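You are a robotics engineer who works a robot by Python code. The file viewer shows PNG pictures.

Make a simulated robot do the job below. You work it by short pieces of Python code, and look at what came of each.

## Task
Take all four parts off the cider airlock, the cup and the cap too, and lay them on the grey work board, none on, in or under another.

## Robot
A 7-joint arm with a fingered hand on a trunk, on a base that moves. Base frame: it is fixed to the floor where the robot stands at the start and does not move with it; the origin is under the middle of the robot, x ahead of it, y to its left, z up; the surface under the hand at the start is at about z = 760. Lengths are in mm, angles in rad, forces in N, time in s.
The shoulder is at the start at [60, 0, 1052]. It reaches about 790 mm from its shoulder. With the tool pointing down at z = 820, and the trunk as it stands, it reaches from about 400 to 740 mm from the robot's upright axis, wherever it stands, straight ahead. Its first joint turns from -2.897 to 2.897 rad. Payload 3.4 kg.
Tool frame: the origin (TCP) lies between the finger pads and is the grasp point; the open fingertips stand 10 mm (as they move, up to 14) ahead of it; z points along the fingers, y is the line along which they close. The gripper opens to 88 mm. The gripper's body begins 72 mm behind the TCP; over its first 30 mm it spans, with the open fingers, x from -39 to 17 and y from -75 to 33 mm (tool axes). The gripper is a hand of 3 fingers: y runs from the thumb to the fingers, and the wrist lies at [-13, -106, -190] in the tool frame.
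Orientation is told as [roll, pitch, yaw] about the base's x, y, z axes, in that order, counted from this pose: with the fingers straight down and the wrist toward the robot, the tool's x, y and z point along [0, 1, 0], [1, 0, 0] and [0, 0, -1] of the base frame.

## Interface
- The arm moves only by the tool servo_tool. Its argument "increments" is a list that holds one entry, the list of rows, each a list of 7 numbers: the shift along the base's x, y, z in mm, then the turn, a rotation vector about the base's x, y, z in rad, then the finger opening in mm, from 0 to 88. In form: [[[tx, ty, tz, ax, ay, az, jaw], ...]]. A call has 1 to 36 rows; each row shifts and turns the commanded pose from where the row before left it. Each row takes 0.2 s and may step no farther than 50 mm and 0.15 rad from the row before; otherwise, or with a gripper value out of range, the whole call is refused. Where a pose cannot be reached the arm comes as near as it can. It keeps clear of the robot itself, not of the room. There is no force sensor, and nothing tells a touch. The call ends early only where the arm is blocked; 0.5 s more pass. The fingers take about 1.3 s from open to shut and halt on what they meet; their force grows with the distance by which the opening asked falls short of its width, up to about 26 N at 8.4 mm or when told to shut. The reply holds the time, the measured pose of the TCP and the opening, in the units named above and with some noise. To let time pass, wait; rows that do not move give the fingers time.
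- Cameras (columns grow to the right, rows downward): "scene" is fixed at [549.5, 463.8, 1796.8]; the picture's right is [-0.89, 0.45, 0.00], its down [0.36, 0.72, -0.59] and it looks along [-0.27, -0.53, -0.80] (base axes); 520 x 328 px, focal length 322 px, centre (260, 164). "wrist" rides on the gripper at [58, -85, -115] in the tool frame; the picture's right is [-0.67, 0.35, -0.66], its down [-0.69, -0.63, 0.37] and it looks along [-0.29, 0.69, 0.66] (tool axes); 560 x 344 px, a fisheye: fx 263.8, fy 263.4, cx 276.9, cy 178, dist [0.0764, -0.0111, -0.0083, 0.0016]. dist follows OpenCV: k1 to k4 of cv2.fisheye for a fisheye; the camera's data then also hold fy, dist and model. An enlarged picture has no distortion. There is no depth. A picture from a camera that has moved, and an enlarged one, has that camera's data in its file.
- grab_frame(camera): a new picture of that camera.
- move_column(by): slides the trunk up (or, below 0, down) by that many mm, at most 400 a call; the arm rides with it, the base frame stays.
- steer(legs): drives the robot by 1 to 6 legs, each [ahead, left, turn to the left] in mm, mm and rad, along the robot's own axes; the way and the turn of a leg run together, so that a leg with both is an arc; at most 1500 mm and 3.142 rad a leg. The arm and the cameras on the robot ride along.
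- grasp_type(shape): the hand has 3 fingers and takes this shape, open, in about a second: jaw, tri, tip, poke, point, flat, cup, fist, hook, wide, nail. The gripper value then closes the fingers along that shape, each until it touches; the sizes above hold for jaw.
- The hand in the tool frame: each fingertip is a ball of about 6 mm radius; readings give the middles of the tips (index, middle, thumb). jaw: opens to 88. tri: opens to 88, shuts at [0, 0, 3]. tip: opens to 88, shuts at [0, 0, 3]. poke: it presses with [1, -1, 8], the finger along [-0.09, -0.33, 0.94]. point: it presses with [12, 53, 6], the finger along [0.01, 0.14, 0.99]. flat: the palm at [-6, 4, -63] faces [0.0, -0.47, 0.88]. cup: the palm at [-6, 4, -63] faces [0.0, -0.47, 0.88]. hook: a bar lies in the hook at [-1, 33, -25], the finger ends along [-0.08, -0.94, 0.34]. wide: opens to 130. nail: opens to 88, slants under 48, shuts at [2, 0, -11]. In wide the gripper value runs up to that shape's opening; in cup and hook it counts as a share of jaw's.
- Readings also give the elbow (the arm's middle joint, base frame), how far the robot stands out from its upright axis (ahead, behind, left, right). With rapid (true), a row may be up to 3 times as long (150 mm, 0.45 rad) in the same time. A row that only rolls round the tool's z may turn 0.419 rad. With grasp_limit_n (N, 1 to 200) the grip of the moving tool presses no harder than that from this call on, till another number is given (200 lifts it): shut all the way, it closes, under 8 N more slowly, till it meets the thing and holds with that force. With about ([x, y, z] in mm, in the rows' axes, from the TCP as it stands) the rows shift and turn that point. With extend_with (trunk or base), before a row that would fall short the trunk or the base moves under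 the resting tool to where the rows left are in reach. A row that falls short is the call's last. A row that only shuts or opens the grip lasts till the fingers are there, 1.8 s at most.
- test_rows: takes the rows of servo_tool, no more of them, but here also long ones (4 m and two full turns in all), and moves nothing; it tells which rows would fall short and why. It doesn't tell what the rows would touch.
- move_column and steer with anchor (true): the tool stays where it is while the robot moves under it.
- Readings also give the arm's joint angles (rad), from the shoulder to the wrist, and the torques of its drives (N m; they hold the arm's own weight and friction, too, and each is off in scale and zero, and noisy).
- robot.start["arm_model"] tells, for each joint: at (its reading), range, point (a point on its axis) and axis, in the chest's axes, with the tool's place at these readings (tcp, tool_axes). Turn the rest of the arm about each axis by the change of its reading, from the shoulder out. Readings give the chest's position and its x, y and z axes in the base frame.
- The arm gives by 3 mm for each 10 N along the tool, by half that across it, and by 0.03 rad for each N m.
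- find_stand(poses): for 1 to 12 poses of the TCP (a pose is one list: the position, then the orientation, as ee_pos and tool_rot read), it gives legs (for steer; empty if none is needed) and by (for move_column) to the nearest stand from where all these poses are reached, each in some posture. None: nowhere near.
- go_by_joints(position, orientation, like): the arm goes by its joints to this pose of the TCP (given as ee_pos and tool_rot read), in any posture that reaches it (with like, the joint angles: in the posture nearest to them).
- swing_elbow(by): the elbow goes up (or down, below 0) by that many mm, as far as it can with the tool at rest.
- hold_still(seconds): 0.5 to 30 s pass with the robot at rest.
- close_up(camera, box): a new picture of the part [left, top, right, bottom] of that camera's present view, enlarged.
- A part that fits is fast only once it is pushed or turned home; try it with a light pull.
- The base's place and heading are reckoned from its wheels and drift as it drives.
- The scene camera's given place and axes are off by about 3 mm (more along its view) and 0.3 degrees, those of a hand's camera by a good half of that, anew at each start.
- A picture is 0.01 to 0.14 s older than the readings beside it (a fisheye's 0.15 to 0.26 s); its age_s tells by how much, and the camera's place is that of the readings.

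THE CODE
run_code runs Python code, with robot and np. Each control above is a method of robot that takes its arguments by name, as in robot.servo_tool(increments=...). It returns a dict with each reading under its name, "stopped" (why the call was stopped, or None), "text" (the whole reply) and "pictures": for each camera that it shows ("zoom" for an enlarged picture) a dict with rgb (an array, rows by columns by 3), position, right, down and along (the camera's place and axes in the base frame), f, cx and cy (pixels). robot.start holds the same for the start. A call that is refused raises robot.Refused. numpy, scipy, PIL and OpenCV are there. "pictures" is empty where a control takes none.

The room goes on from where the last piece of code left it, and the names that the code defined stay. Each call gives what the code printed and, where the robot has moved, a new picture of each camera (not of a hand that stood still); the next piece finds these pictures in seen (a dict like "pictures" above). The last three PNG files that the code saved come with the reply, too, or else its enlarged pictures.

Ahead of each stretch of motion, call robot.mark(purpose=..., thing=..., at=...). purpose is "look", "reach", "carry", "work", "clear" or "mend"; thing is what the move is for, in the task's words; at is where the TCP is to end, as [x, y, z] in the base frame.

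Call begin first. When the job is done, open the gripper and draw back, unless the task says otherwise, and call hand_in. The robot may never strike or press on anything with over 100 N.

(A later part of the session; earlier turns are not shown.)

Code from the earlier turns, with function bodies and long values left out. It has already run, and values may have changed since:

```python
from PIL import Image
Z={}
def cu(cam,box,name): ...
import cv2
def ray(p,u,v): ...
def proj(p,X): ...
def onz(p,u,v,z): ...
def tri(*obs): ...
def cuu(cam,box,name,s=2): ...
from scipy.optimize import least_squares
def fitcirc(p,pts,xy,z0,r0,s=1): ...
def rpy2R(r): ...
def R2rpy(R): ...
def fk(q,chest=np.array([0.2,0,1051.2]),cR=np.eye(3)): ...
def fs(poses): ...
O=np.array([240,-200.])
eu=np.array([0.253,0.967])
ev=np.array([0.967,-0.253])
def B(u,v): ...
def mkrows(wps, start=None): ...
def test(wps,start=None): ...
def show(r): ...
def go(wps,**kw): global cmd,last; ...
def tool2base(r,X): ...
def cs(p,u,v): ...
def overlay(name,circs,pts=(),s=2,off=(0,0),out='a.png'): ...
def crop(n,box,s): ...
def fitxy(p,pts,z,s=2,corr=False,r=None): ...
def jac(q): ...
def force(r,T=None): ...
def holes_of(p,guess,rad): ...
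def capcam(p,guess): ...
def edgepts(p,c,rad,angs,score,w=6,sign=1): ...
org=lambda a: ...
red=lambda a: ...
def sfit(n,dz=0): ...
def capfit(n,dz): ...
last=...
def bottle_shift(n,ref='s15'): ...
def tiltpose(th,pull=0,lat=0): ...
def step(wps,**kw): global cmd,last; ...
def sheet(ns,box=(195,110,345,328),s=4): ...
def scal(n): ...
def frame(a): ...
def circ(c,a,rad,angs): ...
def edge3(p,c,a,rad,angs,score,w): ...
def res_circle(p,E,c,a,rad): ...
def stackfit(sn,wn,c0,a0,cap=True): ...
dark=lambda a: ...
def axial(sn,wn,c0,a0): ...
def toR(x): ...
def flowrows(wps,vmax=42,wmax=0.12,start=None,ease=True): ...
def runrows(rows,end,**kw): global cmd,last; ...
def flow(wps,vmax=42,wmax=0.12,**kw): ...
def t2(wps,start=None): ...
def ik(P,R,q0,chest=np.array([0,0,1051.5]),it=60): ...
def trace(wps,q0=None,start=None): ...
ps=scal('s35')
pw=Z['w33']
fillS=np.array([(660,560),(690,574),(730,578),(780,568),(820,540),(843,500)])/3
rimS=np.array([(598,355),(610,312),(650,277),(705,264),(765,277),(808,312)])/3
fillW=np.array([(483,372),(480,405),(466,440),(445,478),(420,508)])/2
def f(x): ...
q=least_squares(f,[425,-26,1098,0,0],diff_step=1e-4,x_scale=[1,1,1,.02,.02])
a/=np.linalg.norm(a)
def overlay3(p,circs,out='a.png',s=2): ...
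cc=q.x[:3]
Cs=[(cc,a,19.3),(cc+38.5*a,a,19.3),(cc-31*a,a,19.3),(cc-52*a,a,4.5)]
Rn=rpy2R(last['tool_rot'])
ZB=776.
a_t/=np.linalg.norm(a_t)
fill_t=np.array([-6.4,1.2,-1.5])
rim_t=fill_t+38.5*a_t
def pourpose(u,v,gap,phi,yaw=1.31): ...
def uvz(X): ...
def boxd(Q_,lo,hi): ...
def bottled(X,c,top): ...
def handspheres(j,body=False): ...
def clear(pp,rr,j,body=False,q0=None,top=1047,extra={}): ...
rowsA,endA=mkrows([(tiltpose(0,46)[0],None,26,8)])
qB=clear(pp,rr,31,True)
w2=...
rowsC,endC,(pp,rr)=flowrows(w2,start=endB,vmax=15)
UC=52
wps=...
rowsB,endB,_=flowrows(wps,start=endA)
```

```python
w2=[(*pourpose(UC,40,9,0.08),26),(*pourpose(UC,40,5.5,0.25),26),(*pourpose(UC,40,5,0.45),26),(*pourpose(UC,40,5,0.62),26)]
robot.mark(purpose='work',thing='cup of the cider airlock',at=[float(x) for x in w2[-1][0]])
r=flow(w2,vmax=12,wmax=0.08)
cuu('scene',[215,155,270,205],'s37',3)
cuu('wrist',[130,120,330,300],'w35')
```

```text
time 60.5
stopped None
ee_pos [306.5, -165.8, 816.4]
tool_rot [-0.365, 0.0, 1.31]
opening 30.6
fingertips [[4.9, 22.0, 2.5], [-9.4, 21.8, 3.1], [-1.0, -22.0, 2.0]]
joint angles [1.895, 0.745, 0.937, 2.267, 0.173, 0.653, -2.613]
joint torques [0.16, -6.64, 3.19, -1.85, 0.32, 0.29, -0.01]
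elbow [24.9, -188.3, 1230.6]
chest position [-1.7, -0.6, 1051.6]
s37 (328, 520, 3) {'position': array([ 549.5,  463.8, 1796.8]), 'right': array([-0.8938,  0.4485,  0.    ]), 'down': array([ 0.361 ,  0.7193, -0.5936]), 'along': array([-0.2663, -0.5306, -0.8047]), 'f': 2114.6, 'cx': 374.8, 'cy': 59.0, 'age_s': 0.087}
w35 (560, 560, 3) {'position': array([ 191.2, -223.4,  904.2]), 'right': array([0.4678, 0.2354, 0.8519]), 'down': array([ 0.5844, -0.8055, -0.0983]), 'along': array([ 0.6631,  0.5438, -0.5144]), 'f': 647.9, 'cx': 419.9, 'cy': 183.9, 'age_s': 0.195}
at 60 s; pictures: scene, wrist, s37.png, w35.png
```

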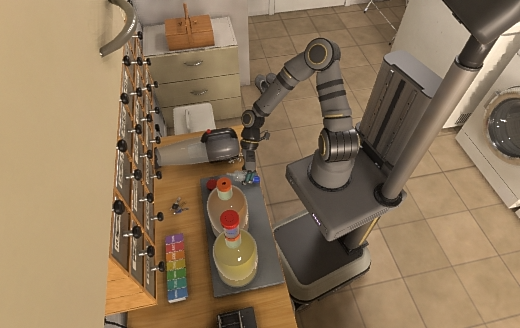

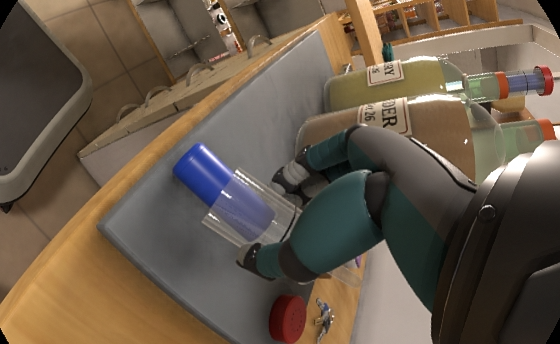

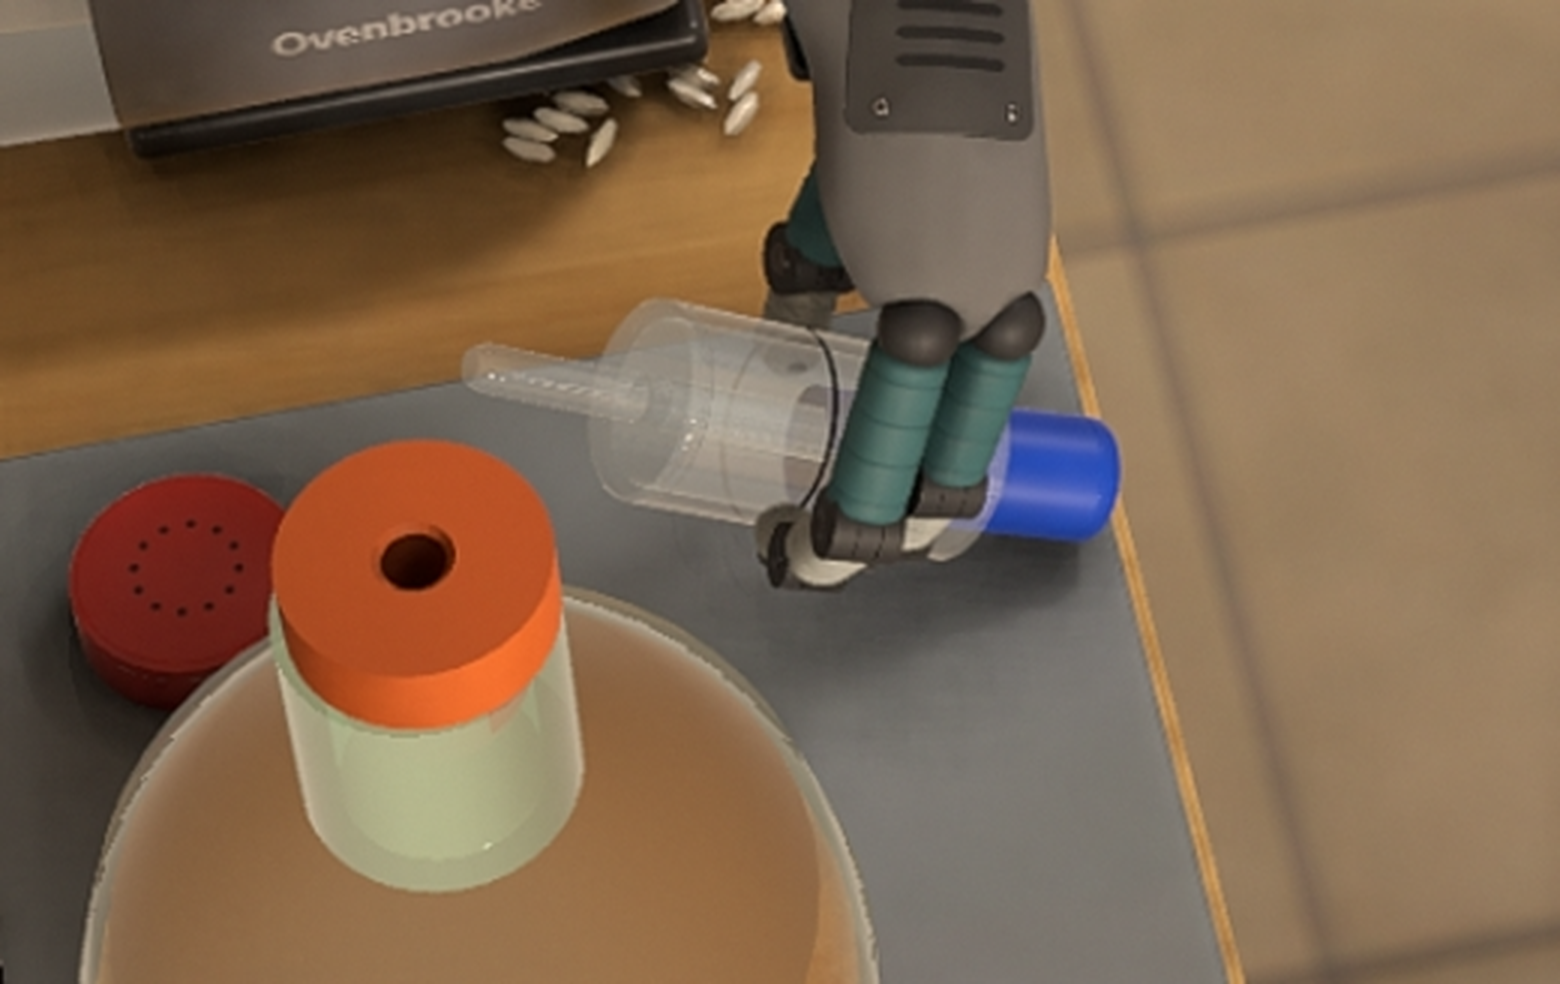

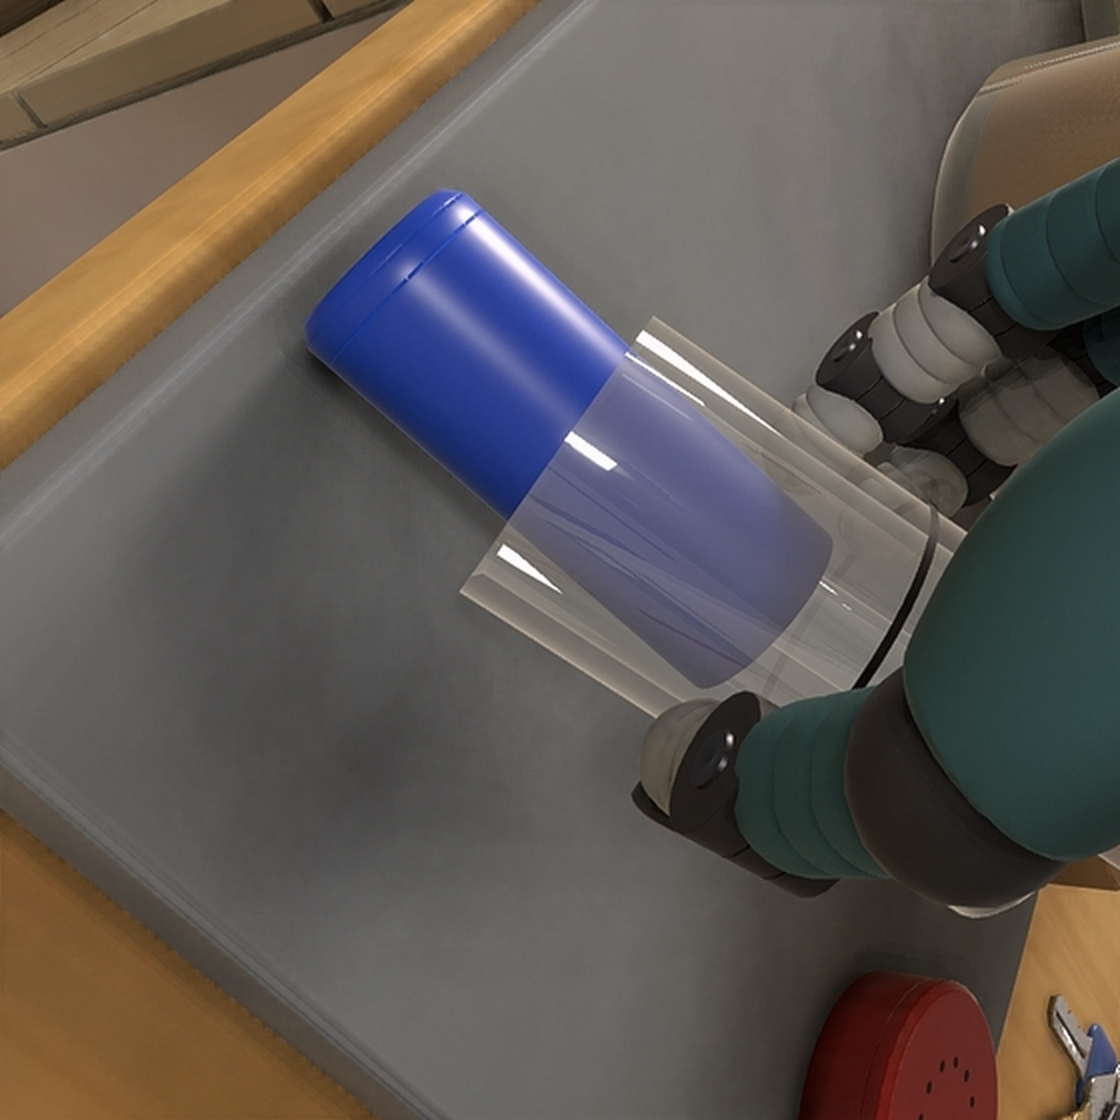

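```python
from scipy.spatial import ConvexHull
def silh(p,c,a,L,rad,ch=1.5):
    t=np.linspace(0,6.283,60)
    X=np.vstack([circ(c,a,rad,t),circ(c+(L-ch)*a,a,rad,t),circ(c+L*a,a,rad-ch,t)]);U=proj(p,X);return U,ConvexHull(U)
def sres(p,pts,c,a,L,rad,ch=1.5):
    U,h=silh(p,c,a,L,rad,ch);sc=np.linalg.norm(c-p['position'])/p['f']
    return (np.array(pts)@h.equations[:,:2].T+h.equations[:,2]).max(1)*sc
def av(az,el): return np.array([np.cos(az)*np.cos(el),np.sin(az)*np.cos(el),np.sin(el)])
pw=Z['w35'];ps=scal('s37')
cw=np.array([(306,325),(345,272),(400,220),(442,189),(470,197),(540,265),(625,350),(720,432),(812,510),(832,548),(822,582),(780,636),(735,676),(705,688),(640,630),(510,516),(420,440),(312,350)])/2
csn=np.array([(1015,409),(1085,416),(1112,435),(1120,470),(1108,520),(1080,540),(995,533),(812,387),(790,415),(784,460),(795,495)])/3
def f(x): return np.r_[sres(pw,cw,x[:3],av(x[3],x[4]),59,12),0.6*sres(ps,csn,x[:3],av(x[3],x[4]),59,12)]
x0=[*B(52,68),808,np.radians(165),-0.37]
q=least_squares(f,x0,x_scale=[1,1,1,.02,.02]);c=q.x[:3];a=av(*q.x[3:]);print(np.abs(q.fun).max(),np.degrees(q.x[3:]))
dn=np.array([0,0,-1.])+a*a[2];dn/=np.linalg.norm(dn)
print('rear centre',uvz(c).round(1),'tip centre',uvz(c+59*a).round(1),'tip low',uvz(c+58*a+11.5*dn).round(1),'rear low',uvz(c+12*dn).round(1))
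Rn=rpy2R(last['tool_rot']);ab=Rn@a_t;dn2=np.array([0,0,-1.])+ab*ab[2];dn2/=np.linalg.norm(dn2)
rimc=np.array(last['ee_pos'])+Rn@rim_t;print('lip',uvz(rimc+19.3*dn2).round(1),'upper inner lip',uvz(rimc-16.6*dn2).round(1))
print('front edge',[uvz(onz(pw,u/2,v/2,ZB)).round(1) for u,v in[(0,550),(300,260),(600,0)]],[uvz(onz(ps,u/3,v/3,ZB)).round(1) for u,v in[(1048,282),(1120,570),(1228,980)]])
overlay3(pw,[(c,a,12),(c+57.5*a,a,12),(rimc,ab,19.3),(rimc,ab,16.6),(rimc-38.5*ab,ab,19.3)])
```

```text
2.675696817597661 [161.24068305 -27.42380299]
rear centre [[ 50.9  55.2 814.6]] tip centre [[ 54.6   3.  787.4]] tip low [[ 54.2   9.2 777.7]] rear low [[ 50.5  60.7 804. ]]
lip [[ 51.5  41.2 781.9]] upper inner lip [[ 51.9  20.2 811. ]]
front edge [array([[ 10.2,   1.1, 776. ]]), array([[ 5.46e+01, -2.00e-01,  7.76e+02]]), array([[126. ,   1.1, 776. ]])] [array([[ -4.3,   4. , 776. ]]), array([[ 65.3,   3.8, 776. ]]), array([[157.3,   2.6, 776. ]])]
at 60 s; pictures: a.png
```

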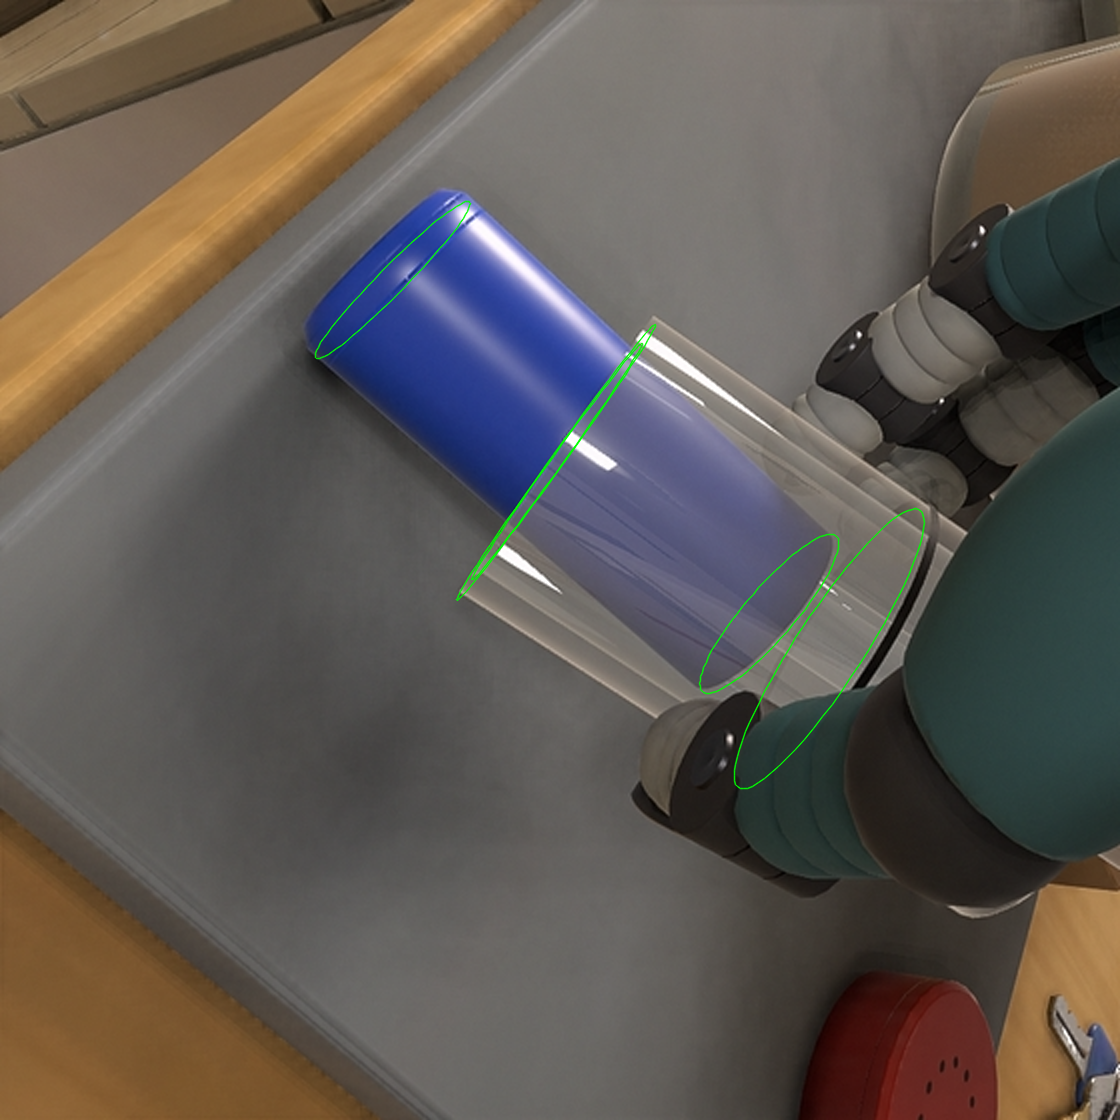

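```python
r=flow([(*pourpose(UC,62,5,0.62),26)],vmax=6)
cuu('scene',[215,155,270,205],'s38',3)
cuu('wrist',[130,120,330,300],'w36')
```

```text
time 62.2
stopped None
ee_pos [327.5, -169.7, 815.8]
tool_rot [-0.363, 0.0, 1.31]
opening 30.5
fingertips [[4.9, 22.0, 2.5], [-9.4, 21.8, 3.1], [0.0, -21.6, 2.5]]
joint angles [1.813, 0.773, 0.923, 2.197, 0.171, 0.656, -2.564]
joint torques [0.46, -7.14, 3.46, -1.8, 0.34, 0.19, -0.05]
elbow [39.5, -199.5, 1225.1]
chest position [-1.7, -0.6, 1051.6]
s38 (328, 520, 3) {'position': array([ 549.5,  463.8, 1796.8]), 'right': array([-0.8938,  0.4485,  0.    ]), 'down': array([ 0.361 ,  0.7193, -0.5936]), 'along': array([-0.2663, -0.5306, -0.8047]), 'f': 2114.6, 'cx': 374.8, 'cy': 59.0, 'age_s': 0.084}
w36 (560, 560, 3) {'position': array([ 214.8, -228.4,  905.1]), 'right': array([0.4694, 0.2327, 0.8518]), 'down': array([ 0.5819, -0.8071, -0.1002]), 'along': array([ 0.664 ,  0.5427, -0.5143]), 'f': 647.9, 'cx': 419.9, 'cy': 183.9, 'age_s': 0.191}
at 62 s; pictures: scene, wrist, s38.png, w36.png
```

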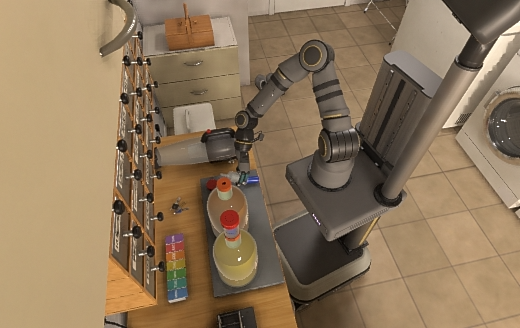

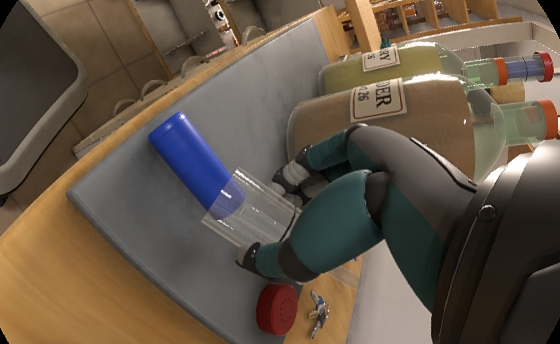

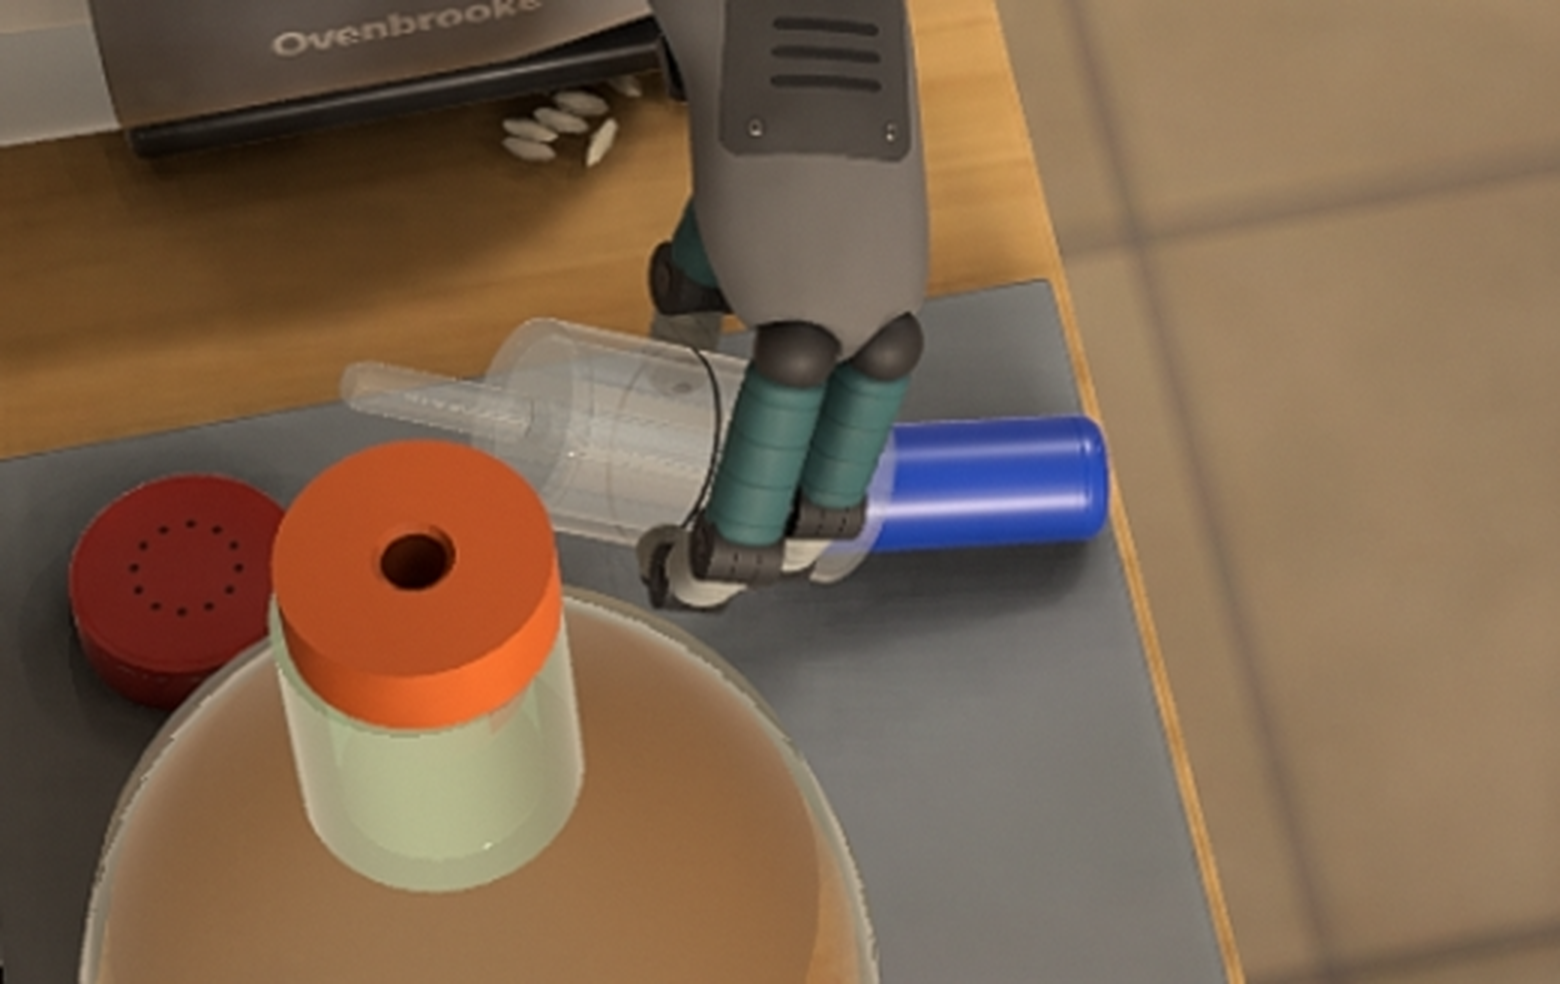

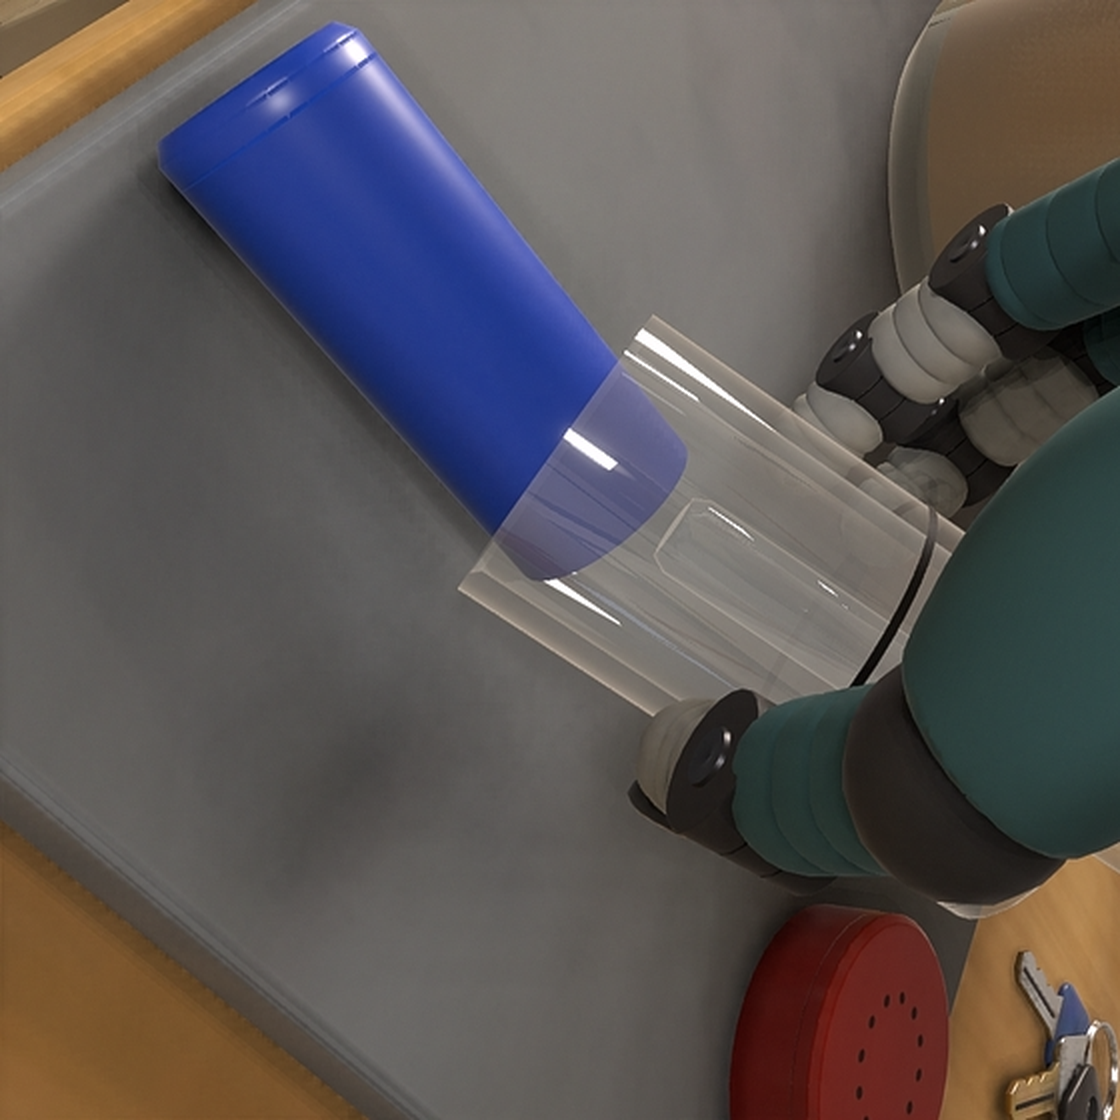

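```python
r=flow([(*pourpose(UC,66,2.5,0.56),26),(*pourpose(UC,73,2,0.52),26),(*pourpose(UC,82,3,0.5),26)],vmax=3.2,wmax=0.05)
cuu('scene',[215,155,270,205],'s39',3)
cuu('wrist',[110,70,330,290],'w37')
```

```text
time 64.6
stopped None
ee_pos [350.4, -176.2, 810.3]
tool_rot [-0.242, -0.002, 1.312]
opening 30.4
fingertips [[4.9, 22.0, 2.5], [-9.4, 21.8, 3.1], [0.0, -21.6, 2.5]]
joint angles [1.602, 0.798, 0.824, 2.037, 0.134, 0.745, -2.389]
joint torques [-0.29, -8.36, 3.1, -2.39, 0.4, 0.28, 0.01]
elbow [77.1, -201.8, 1216.7]
chest position [-1.6, -0.6, 1051.6]
s39 (328, 520, 3) {'position': array([ 549.5,  463.8, 1796.8]), 'right': array([-0.8938,  0.4485,  0.    ]), 'down': array([ 0.361 ,  0.7193, -0.5936]), 'along': array([-0.2663, -0.5306, -0.8047]), 'f': 2114.6, 'cx': 374.8, 'cy': 59.0, 'age_s': 0.078}
w37 (560, 560, 3) {'position': array([ 247.6, -237.7,  908.4]), 'right': array([0.5653, 0.2093, 0.798 ]), 'down': array([ 0.5669, -0.8012, -0.1915]), 'along': array([ 0.5993,  0.5605, -0.5716]), 'f': 566.3, 'cx': 431.9, 'cy': 274.1, 'age_s': 0.185}
at 65 s; pictures: scene, wrist, s39.png, w37.png
```

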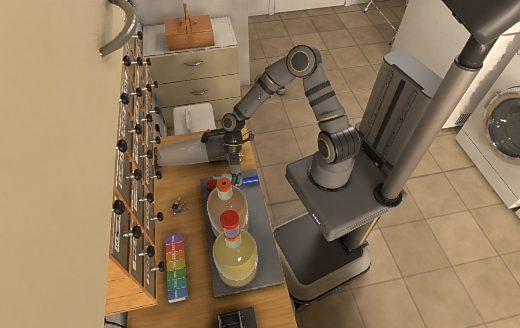

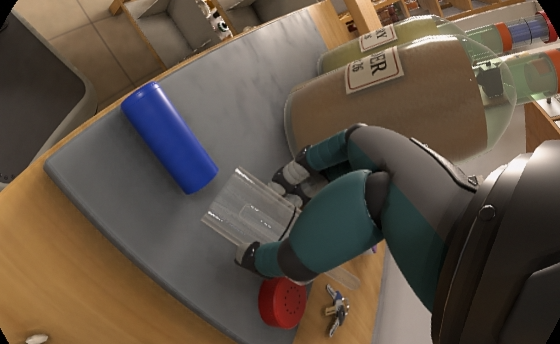

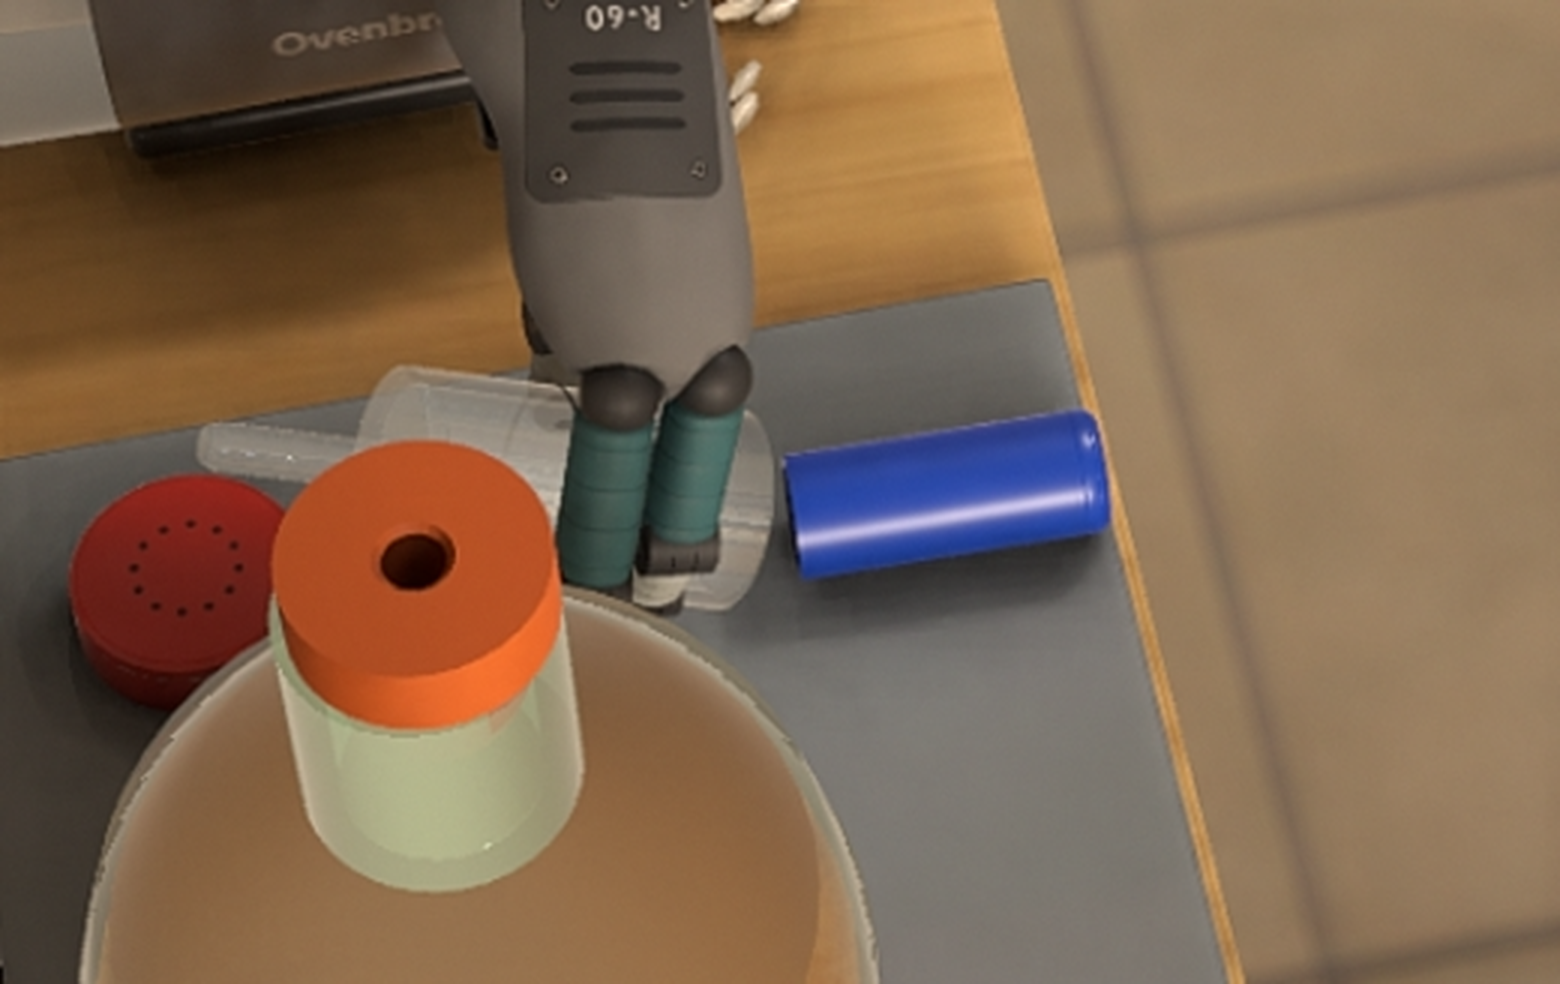

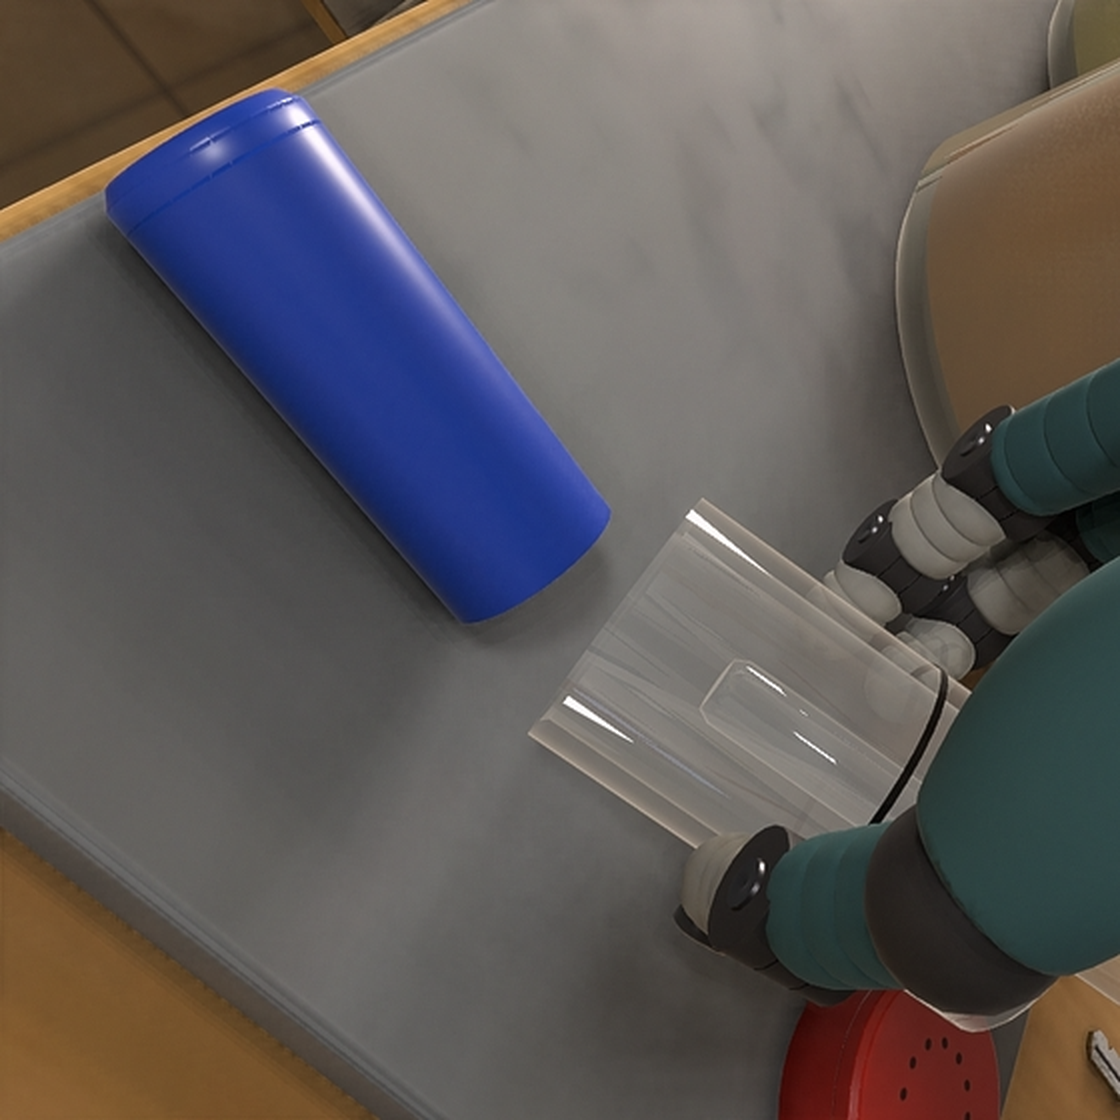

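```python
pw=Z['w37'];ps=scal('s39')
cw=np.array([(105,195),(140,158),(200,118),(265,89),(295,93),(400,235),(520,395),(610,513),(598,545),(540,592),(470,623),(350,490),(230,352),(110,218)])/2
csn=np.array([(783,457),(930,433),(1078,409),(1098,422),(1108,480),(1110,520),(1098,535),(950,556),(806,578),(790,530)])/3
for nm,p_,pts in(('w',pw,cw),('s',ps,csn)):
    q=least_squares(lambda x:sres(p_,pts,np.array([x[0],x[1],ZB+12.]),av(x[2],0),x[3],12),[*B(52,66),np.radians(165),59],x_scale=[1,1,.02,1])
    c=np.array([*q.x[:2],788]);a=av(q.x[2],0);print(nm,np.abs(q.fun).max().round(1),q.x[3].round(1),uvz(c).round(1),uvz(c+q.x[3]*a).round(1))
print('edge',[uvz(onz(pw,u/2,v/2,ZB)).round(1) for u,v in[(0,262),(400,45)]])
# stem length
Rn=rpy2R(last['tool_rot']);ab=Rn@a_t;fc=np.array(last['ee_pos'])+Rn@fill_t
print([(s,(proj(ps,fc-s*ab)[0]*3).round()) for s in(31,55,60,65)])
ex={'cup':([40,5,700],[68,70,800])}
for UB,vm in((112,24),(108,24),(115,22)):
    w3=[(*pourpose(UC+6,84,32,0.4),26),(*pourpose(UB-18,45,36,0.15),26),(*pourpose(UB,vm,16,0.02),26),(*pourpose(UB,vm,3,0.0),26)]
    rows,end,(pp,rr)=flowrows(w3,vmax=22);qq=clear(pp,rr,31,True,extra=ex)
    clear([pp[-1],pp[-1]+[0,0,60]],[rr[-1]]*2,52,False,qq,extra=ex)
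    print(robot.test_rows(increments=[rows])['text'][:60])
```

```text
w 0.5 60.9 [[ 53.   62.3 788. ]] [[ 54.2   1.4 788. ]]
s 0.3 60.1 [[ 48.2  64.3 788. ]] [[ 50.1   4.2 788. ]]
edge [array([[ 34.5,   1.8, 776. ]]), array([[101. ,   0.9, 776. ]])]
[(31, array([412., 476.])), (55, array([290., 458.])), (60, array([265., 455.])), (65, array([239., 451.]))]
{'cab': (133, 5, 18), 'vac': (38, 0, 15), 'cider': (15, 8, 8), 'perry': (152, 8, 6), 'block': (6, 6, 25), 'board': (3, 0, 23), 'cap': (23, 0, 19), 'cup': (-12, 0, 23)} [ 1.24  0.81  0.66  1.96  0.06  0.97 -1.9 ]
{'cab': (117, 1, 18), 'vac': (70, 0, 18), 'cider': (8, 1, 6), 'perry': (141, 0, 6), 'block': (52, 0, 8), 'board': (10, 0, 1), 'cap': (85, 0, 11), 'cup': (3, 0, 2)} [ 1.31  0.64  0.75  1.99  0.13  1.1  -1.89]
every row is in reach
fingertips at the last pose, as now be
{'cab': (133, 5, 18), 'vac': (38, 0, 15), 'cider': (19, 8, 8), 'perry': (156, 8, 6), 'block': (6, 6, 25), 'board': (3, 0, 23), 'cap': (23, 0, 19), 'cup': (-12, 0, 23)} [ 1.25  0.81  0.65  1.96  0.05  0.98 -1.91]
{'cab': (117, 1, 18), 'vac': (67, 0, 18), 'cider': (11, 1, 6), 'perry': (145, 0, 6), 'block': (51, 0, 8), 'board': (10, 0, 1), 'cap': (85, 0, 11), 'cup': (-1, 0, 2)} [ 1.32  0.64  0.74  1.99  0.13  1.11 -1.89]
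every row is in reach
fingertips at the last pose, as now be
{'cab': (133, 5, 18), 'vac': (38, 0, 15), 'cider': (14, 8, 8), 'perry': (149, 7, 6), 'block': (8, 6, 25), 'board': (3, 0, 23), 'cap': (23, 0, 19), 'cup': (-12, 0, 23)} [ 1.24  0.81  0.66  1.98  0.06  0.96 -1.9 ]
{'cab': (119, 1, 18), 'vac': (73, 0, 18), 'cider': (7, 1, 6), 'perry': (139, 0, 6), 'block': (55, 0, 8), 'board': (10, 0, 1), 'cap': (87, 0, 11), 'cup': (6, 0, 2)} [ 1.31  0.63  0.75  2.01  0.14  1.09 -1.88]
every row is in reach
fingertips at the last pose, as now be
at 65 s; pictures: scene, wrist
```

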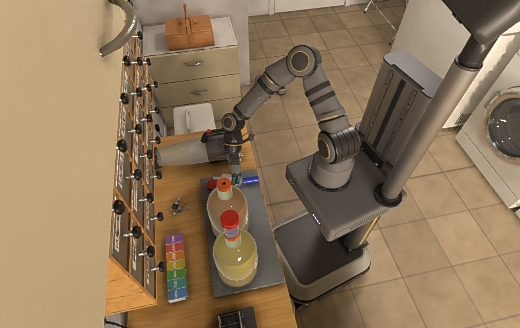

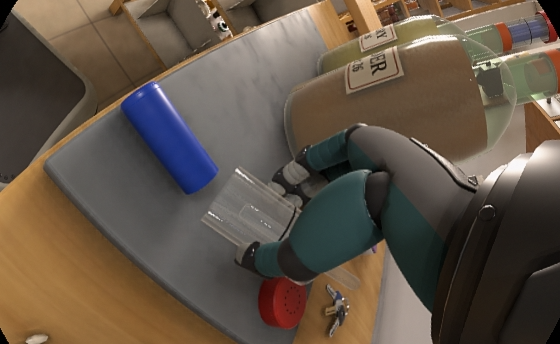

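```python
def handspheres(j,body=False):
    h=j/2+6;k=41+(j-30)*0.24
    S_=[([5,h,3],7),([-9,h,3],7),([0,-h,2],7),([7,(h+k)/2,-7],7.5),([-12,(h+k)/2,-7],7.5),([9,k,-27],9),([-15,k,-27],9),([8,30,-55],12),([-14,30,-55],12),([0,-h-3,-15],9),([0,-h-2,-35],12),([0,-35,-60],20),([-4,5,-75],24),([-7,-25,-95],30),([-10,-52,-120],32),([58,-85,-120],22),([30,-70,-130],12),([-12,-80,-155],36),([-13,-106,-190],48)]
    if body: S_+=[(fill_t+s*a_t,19.3) for s in(-22,-10,5,15,25)]+[(fill_t+s*a_t,5) for s in(-45,-56,-67)]
    return S_
ex={'cup':([41,2,700],[66,64,800])}
YB=1.15
w3=[(*pourpose(UC+3,86,30,0.42),26),(*pourpose(88,56,42,0.2,1.25),26),(*pourpose(120,24,30,0.05,YB),26),(*pourpose(126,18,10,0.0,YB),26),(*pourpose(126,18,2.0,0.0,YB),26)]
rows,end,(pp,rr)=flowrows(w3,vmax=18);qq=clear(pp,rr,31,True,extra=ex)
clear([pp[-1],pp[-1]+[0,0,60]],[rr[-1]]*2,50,False,qq,extra=ex)
t=robot.test_rows(increments=[rows])['text'];print(len(rows),t)
```

```text
{'cab': (136, 5, 18), 'vac': (38, 0, 15), 'cider': (10, 10, 6), 'perry': (143, 10, 6), 'block': (9, 8, 26), 'board': (2, 10, 23), 'cap': (23, 0, 19), 'cup': (1, 0, 23)} [ 1.3   0.77  0.67  2.06  0.14  0.85 -1.87]
{'cab': (141, 1, 18), 'vac': (70, 0, 18), 'cider': (6, 1, 6), 'perry': (138, 0, 6), 'block': (55, 0, 8), 'board': (9, 0, 1), 'cap': (95, 0, 11), 'cup': (13, 0, 9)} [ 1.38  0.58  0.77  2.1   0.22  0.99 -1.84]
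10 every row is in reach
fingertips at the last pose, as now bent (base frame): [[322.0, -75.0, 795.0], [335.0, -81.0, 792.0], [309.0, -117.0, 794.0]]
at 65 s; pictures: scene, wrist
```

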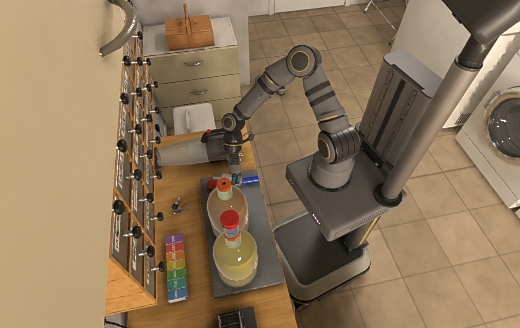

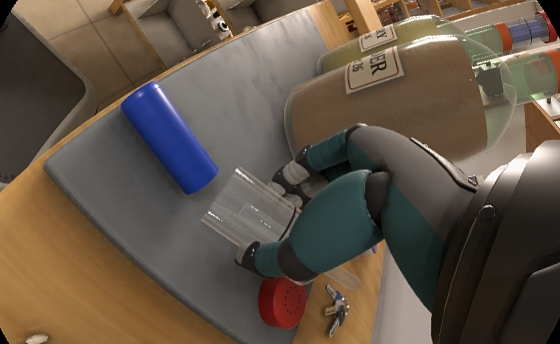

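```python
robot.mark(purpose='carry',thing='body of the cider airlock',at=[float(x) for x in pourpose(126,18,0,0,YB)[0]])
r=runrows(rows,end)
Tz=np.array(r['joint torques'])
r=go([(*pourpose(126,18,-0.8,0.0,YB),26,1.5)])
print(force(r,Tz))
cuu('scene',[215,165,270,215],'s40',3)
cuu('wrist',[130,110,400,344],'w38')
```

```text
time 67.2
stopped None
ee_pos [318.6, -96.0, 797.0]
tool_rot [0.259, -0.001, 1.149]
opening 30.4
fingertips [[4.9, 22.0, 2.5], [-9.4, 21.8, 3.1], [0.0, -21.6, 2.5]]
joint angles [1.299, 0.773, 0.67, 2.059, 0.145, 0.853, -1.864]
joint torques [0.28, -9.38, 2.92, -1.98, 0.36, 0.33, -0.05]
elbow [134.0, -187.5, 1218.9]
chest position [-1.5, -0.5, 1051.6]
time 67.8
stopped None
ee_pos [318.6, -96.3, 795.5]
tool_rot [0.259, -0.001, 1.149]
opening 30.4
fingertips [[4.9, 22.0, 2.5], [-9.4, 21.8, 3.1], [0.0, -21.6, 2.5]]
joint angles [1.299, 0.778, 0.668, 2.058, 0.143, 0.852, -1.866]
joint torques [-0.1, -8.22, 2.42, -2.3, 0.21, 0.14, -0.08]
elbow [134.1, -190.6, 1220.1]
chest position [-1.5, -0.5, 1051.6]
[ 1.4  0.5 -5.3]
s40 (328, 520, 3) {'position': array([ 549.5,  463.8, 1796.8]), 'right': array([-0.8938,  0.4485,  0.    ]), 'down': array([ 0.361 ,  0.7193, -0.5936]), 'along': array([-0.2663, -0.5306, -0.8047]), 'f': 2114.6, 'cx': 374.8, 'cy': -6.6, 'age_s': 0.083}
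w38 (560, 560, 3) {'position': array([ 259.6, -164.2,  923.2]), 'right': array([ 0.8867, -0.0175,  0.462 ]), 'down': array([ 0.2605, -0.8065, -0.5307]), 'along': array([ 0.3819,  0.591 , -0.7106]), 'f': 447.9, 'cx': 309.0, 'cy': 169.0, 'age_s': 0.191}
at 68 s; pictures: scene, wrist, s40.png, w38.png
```

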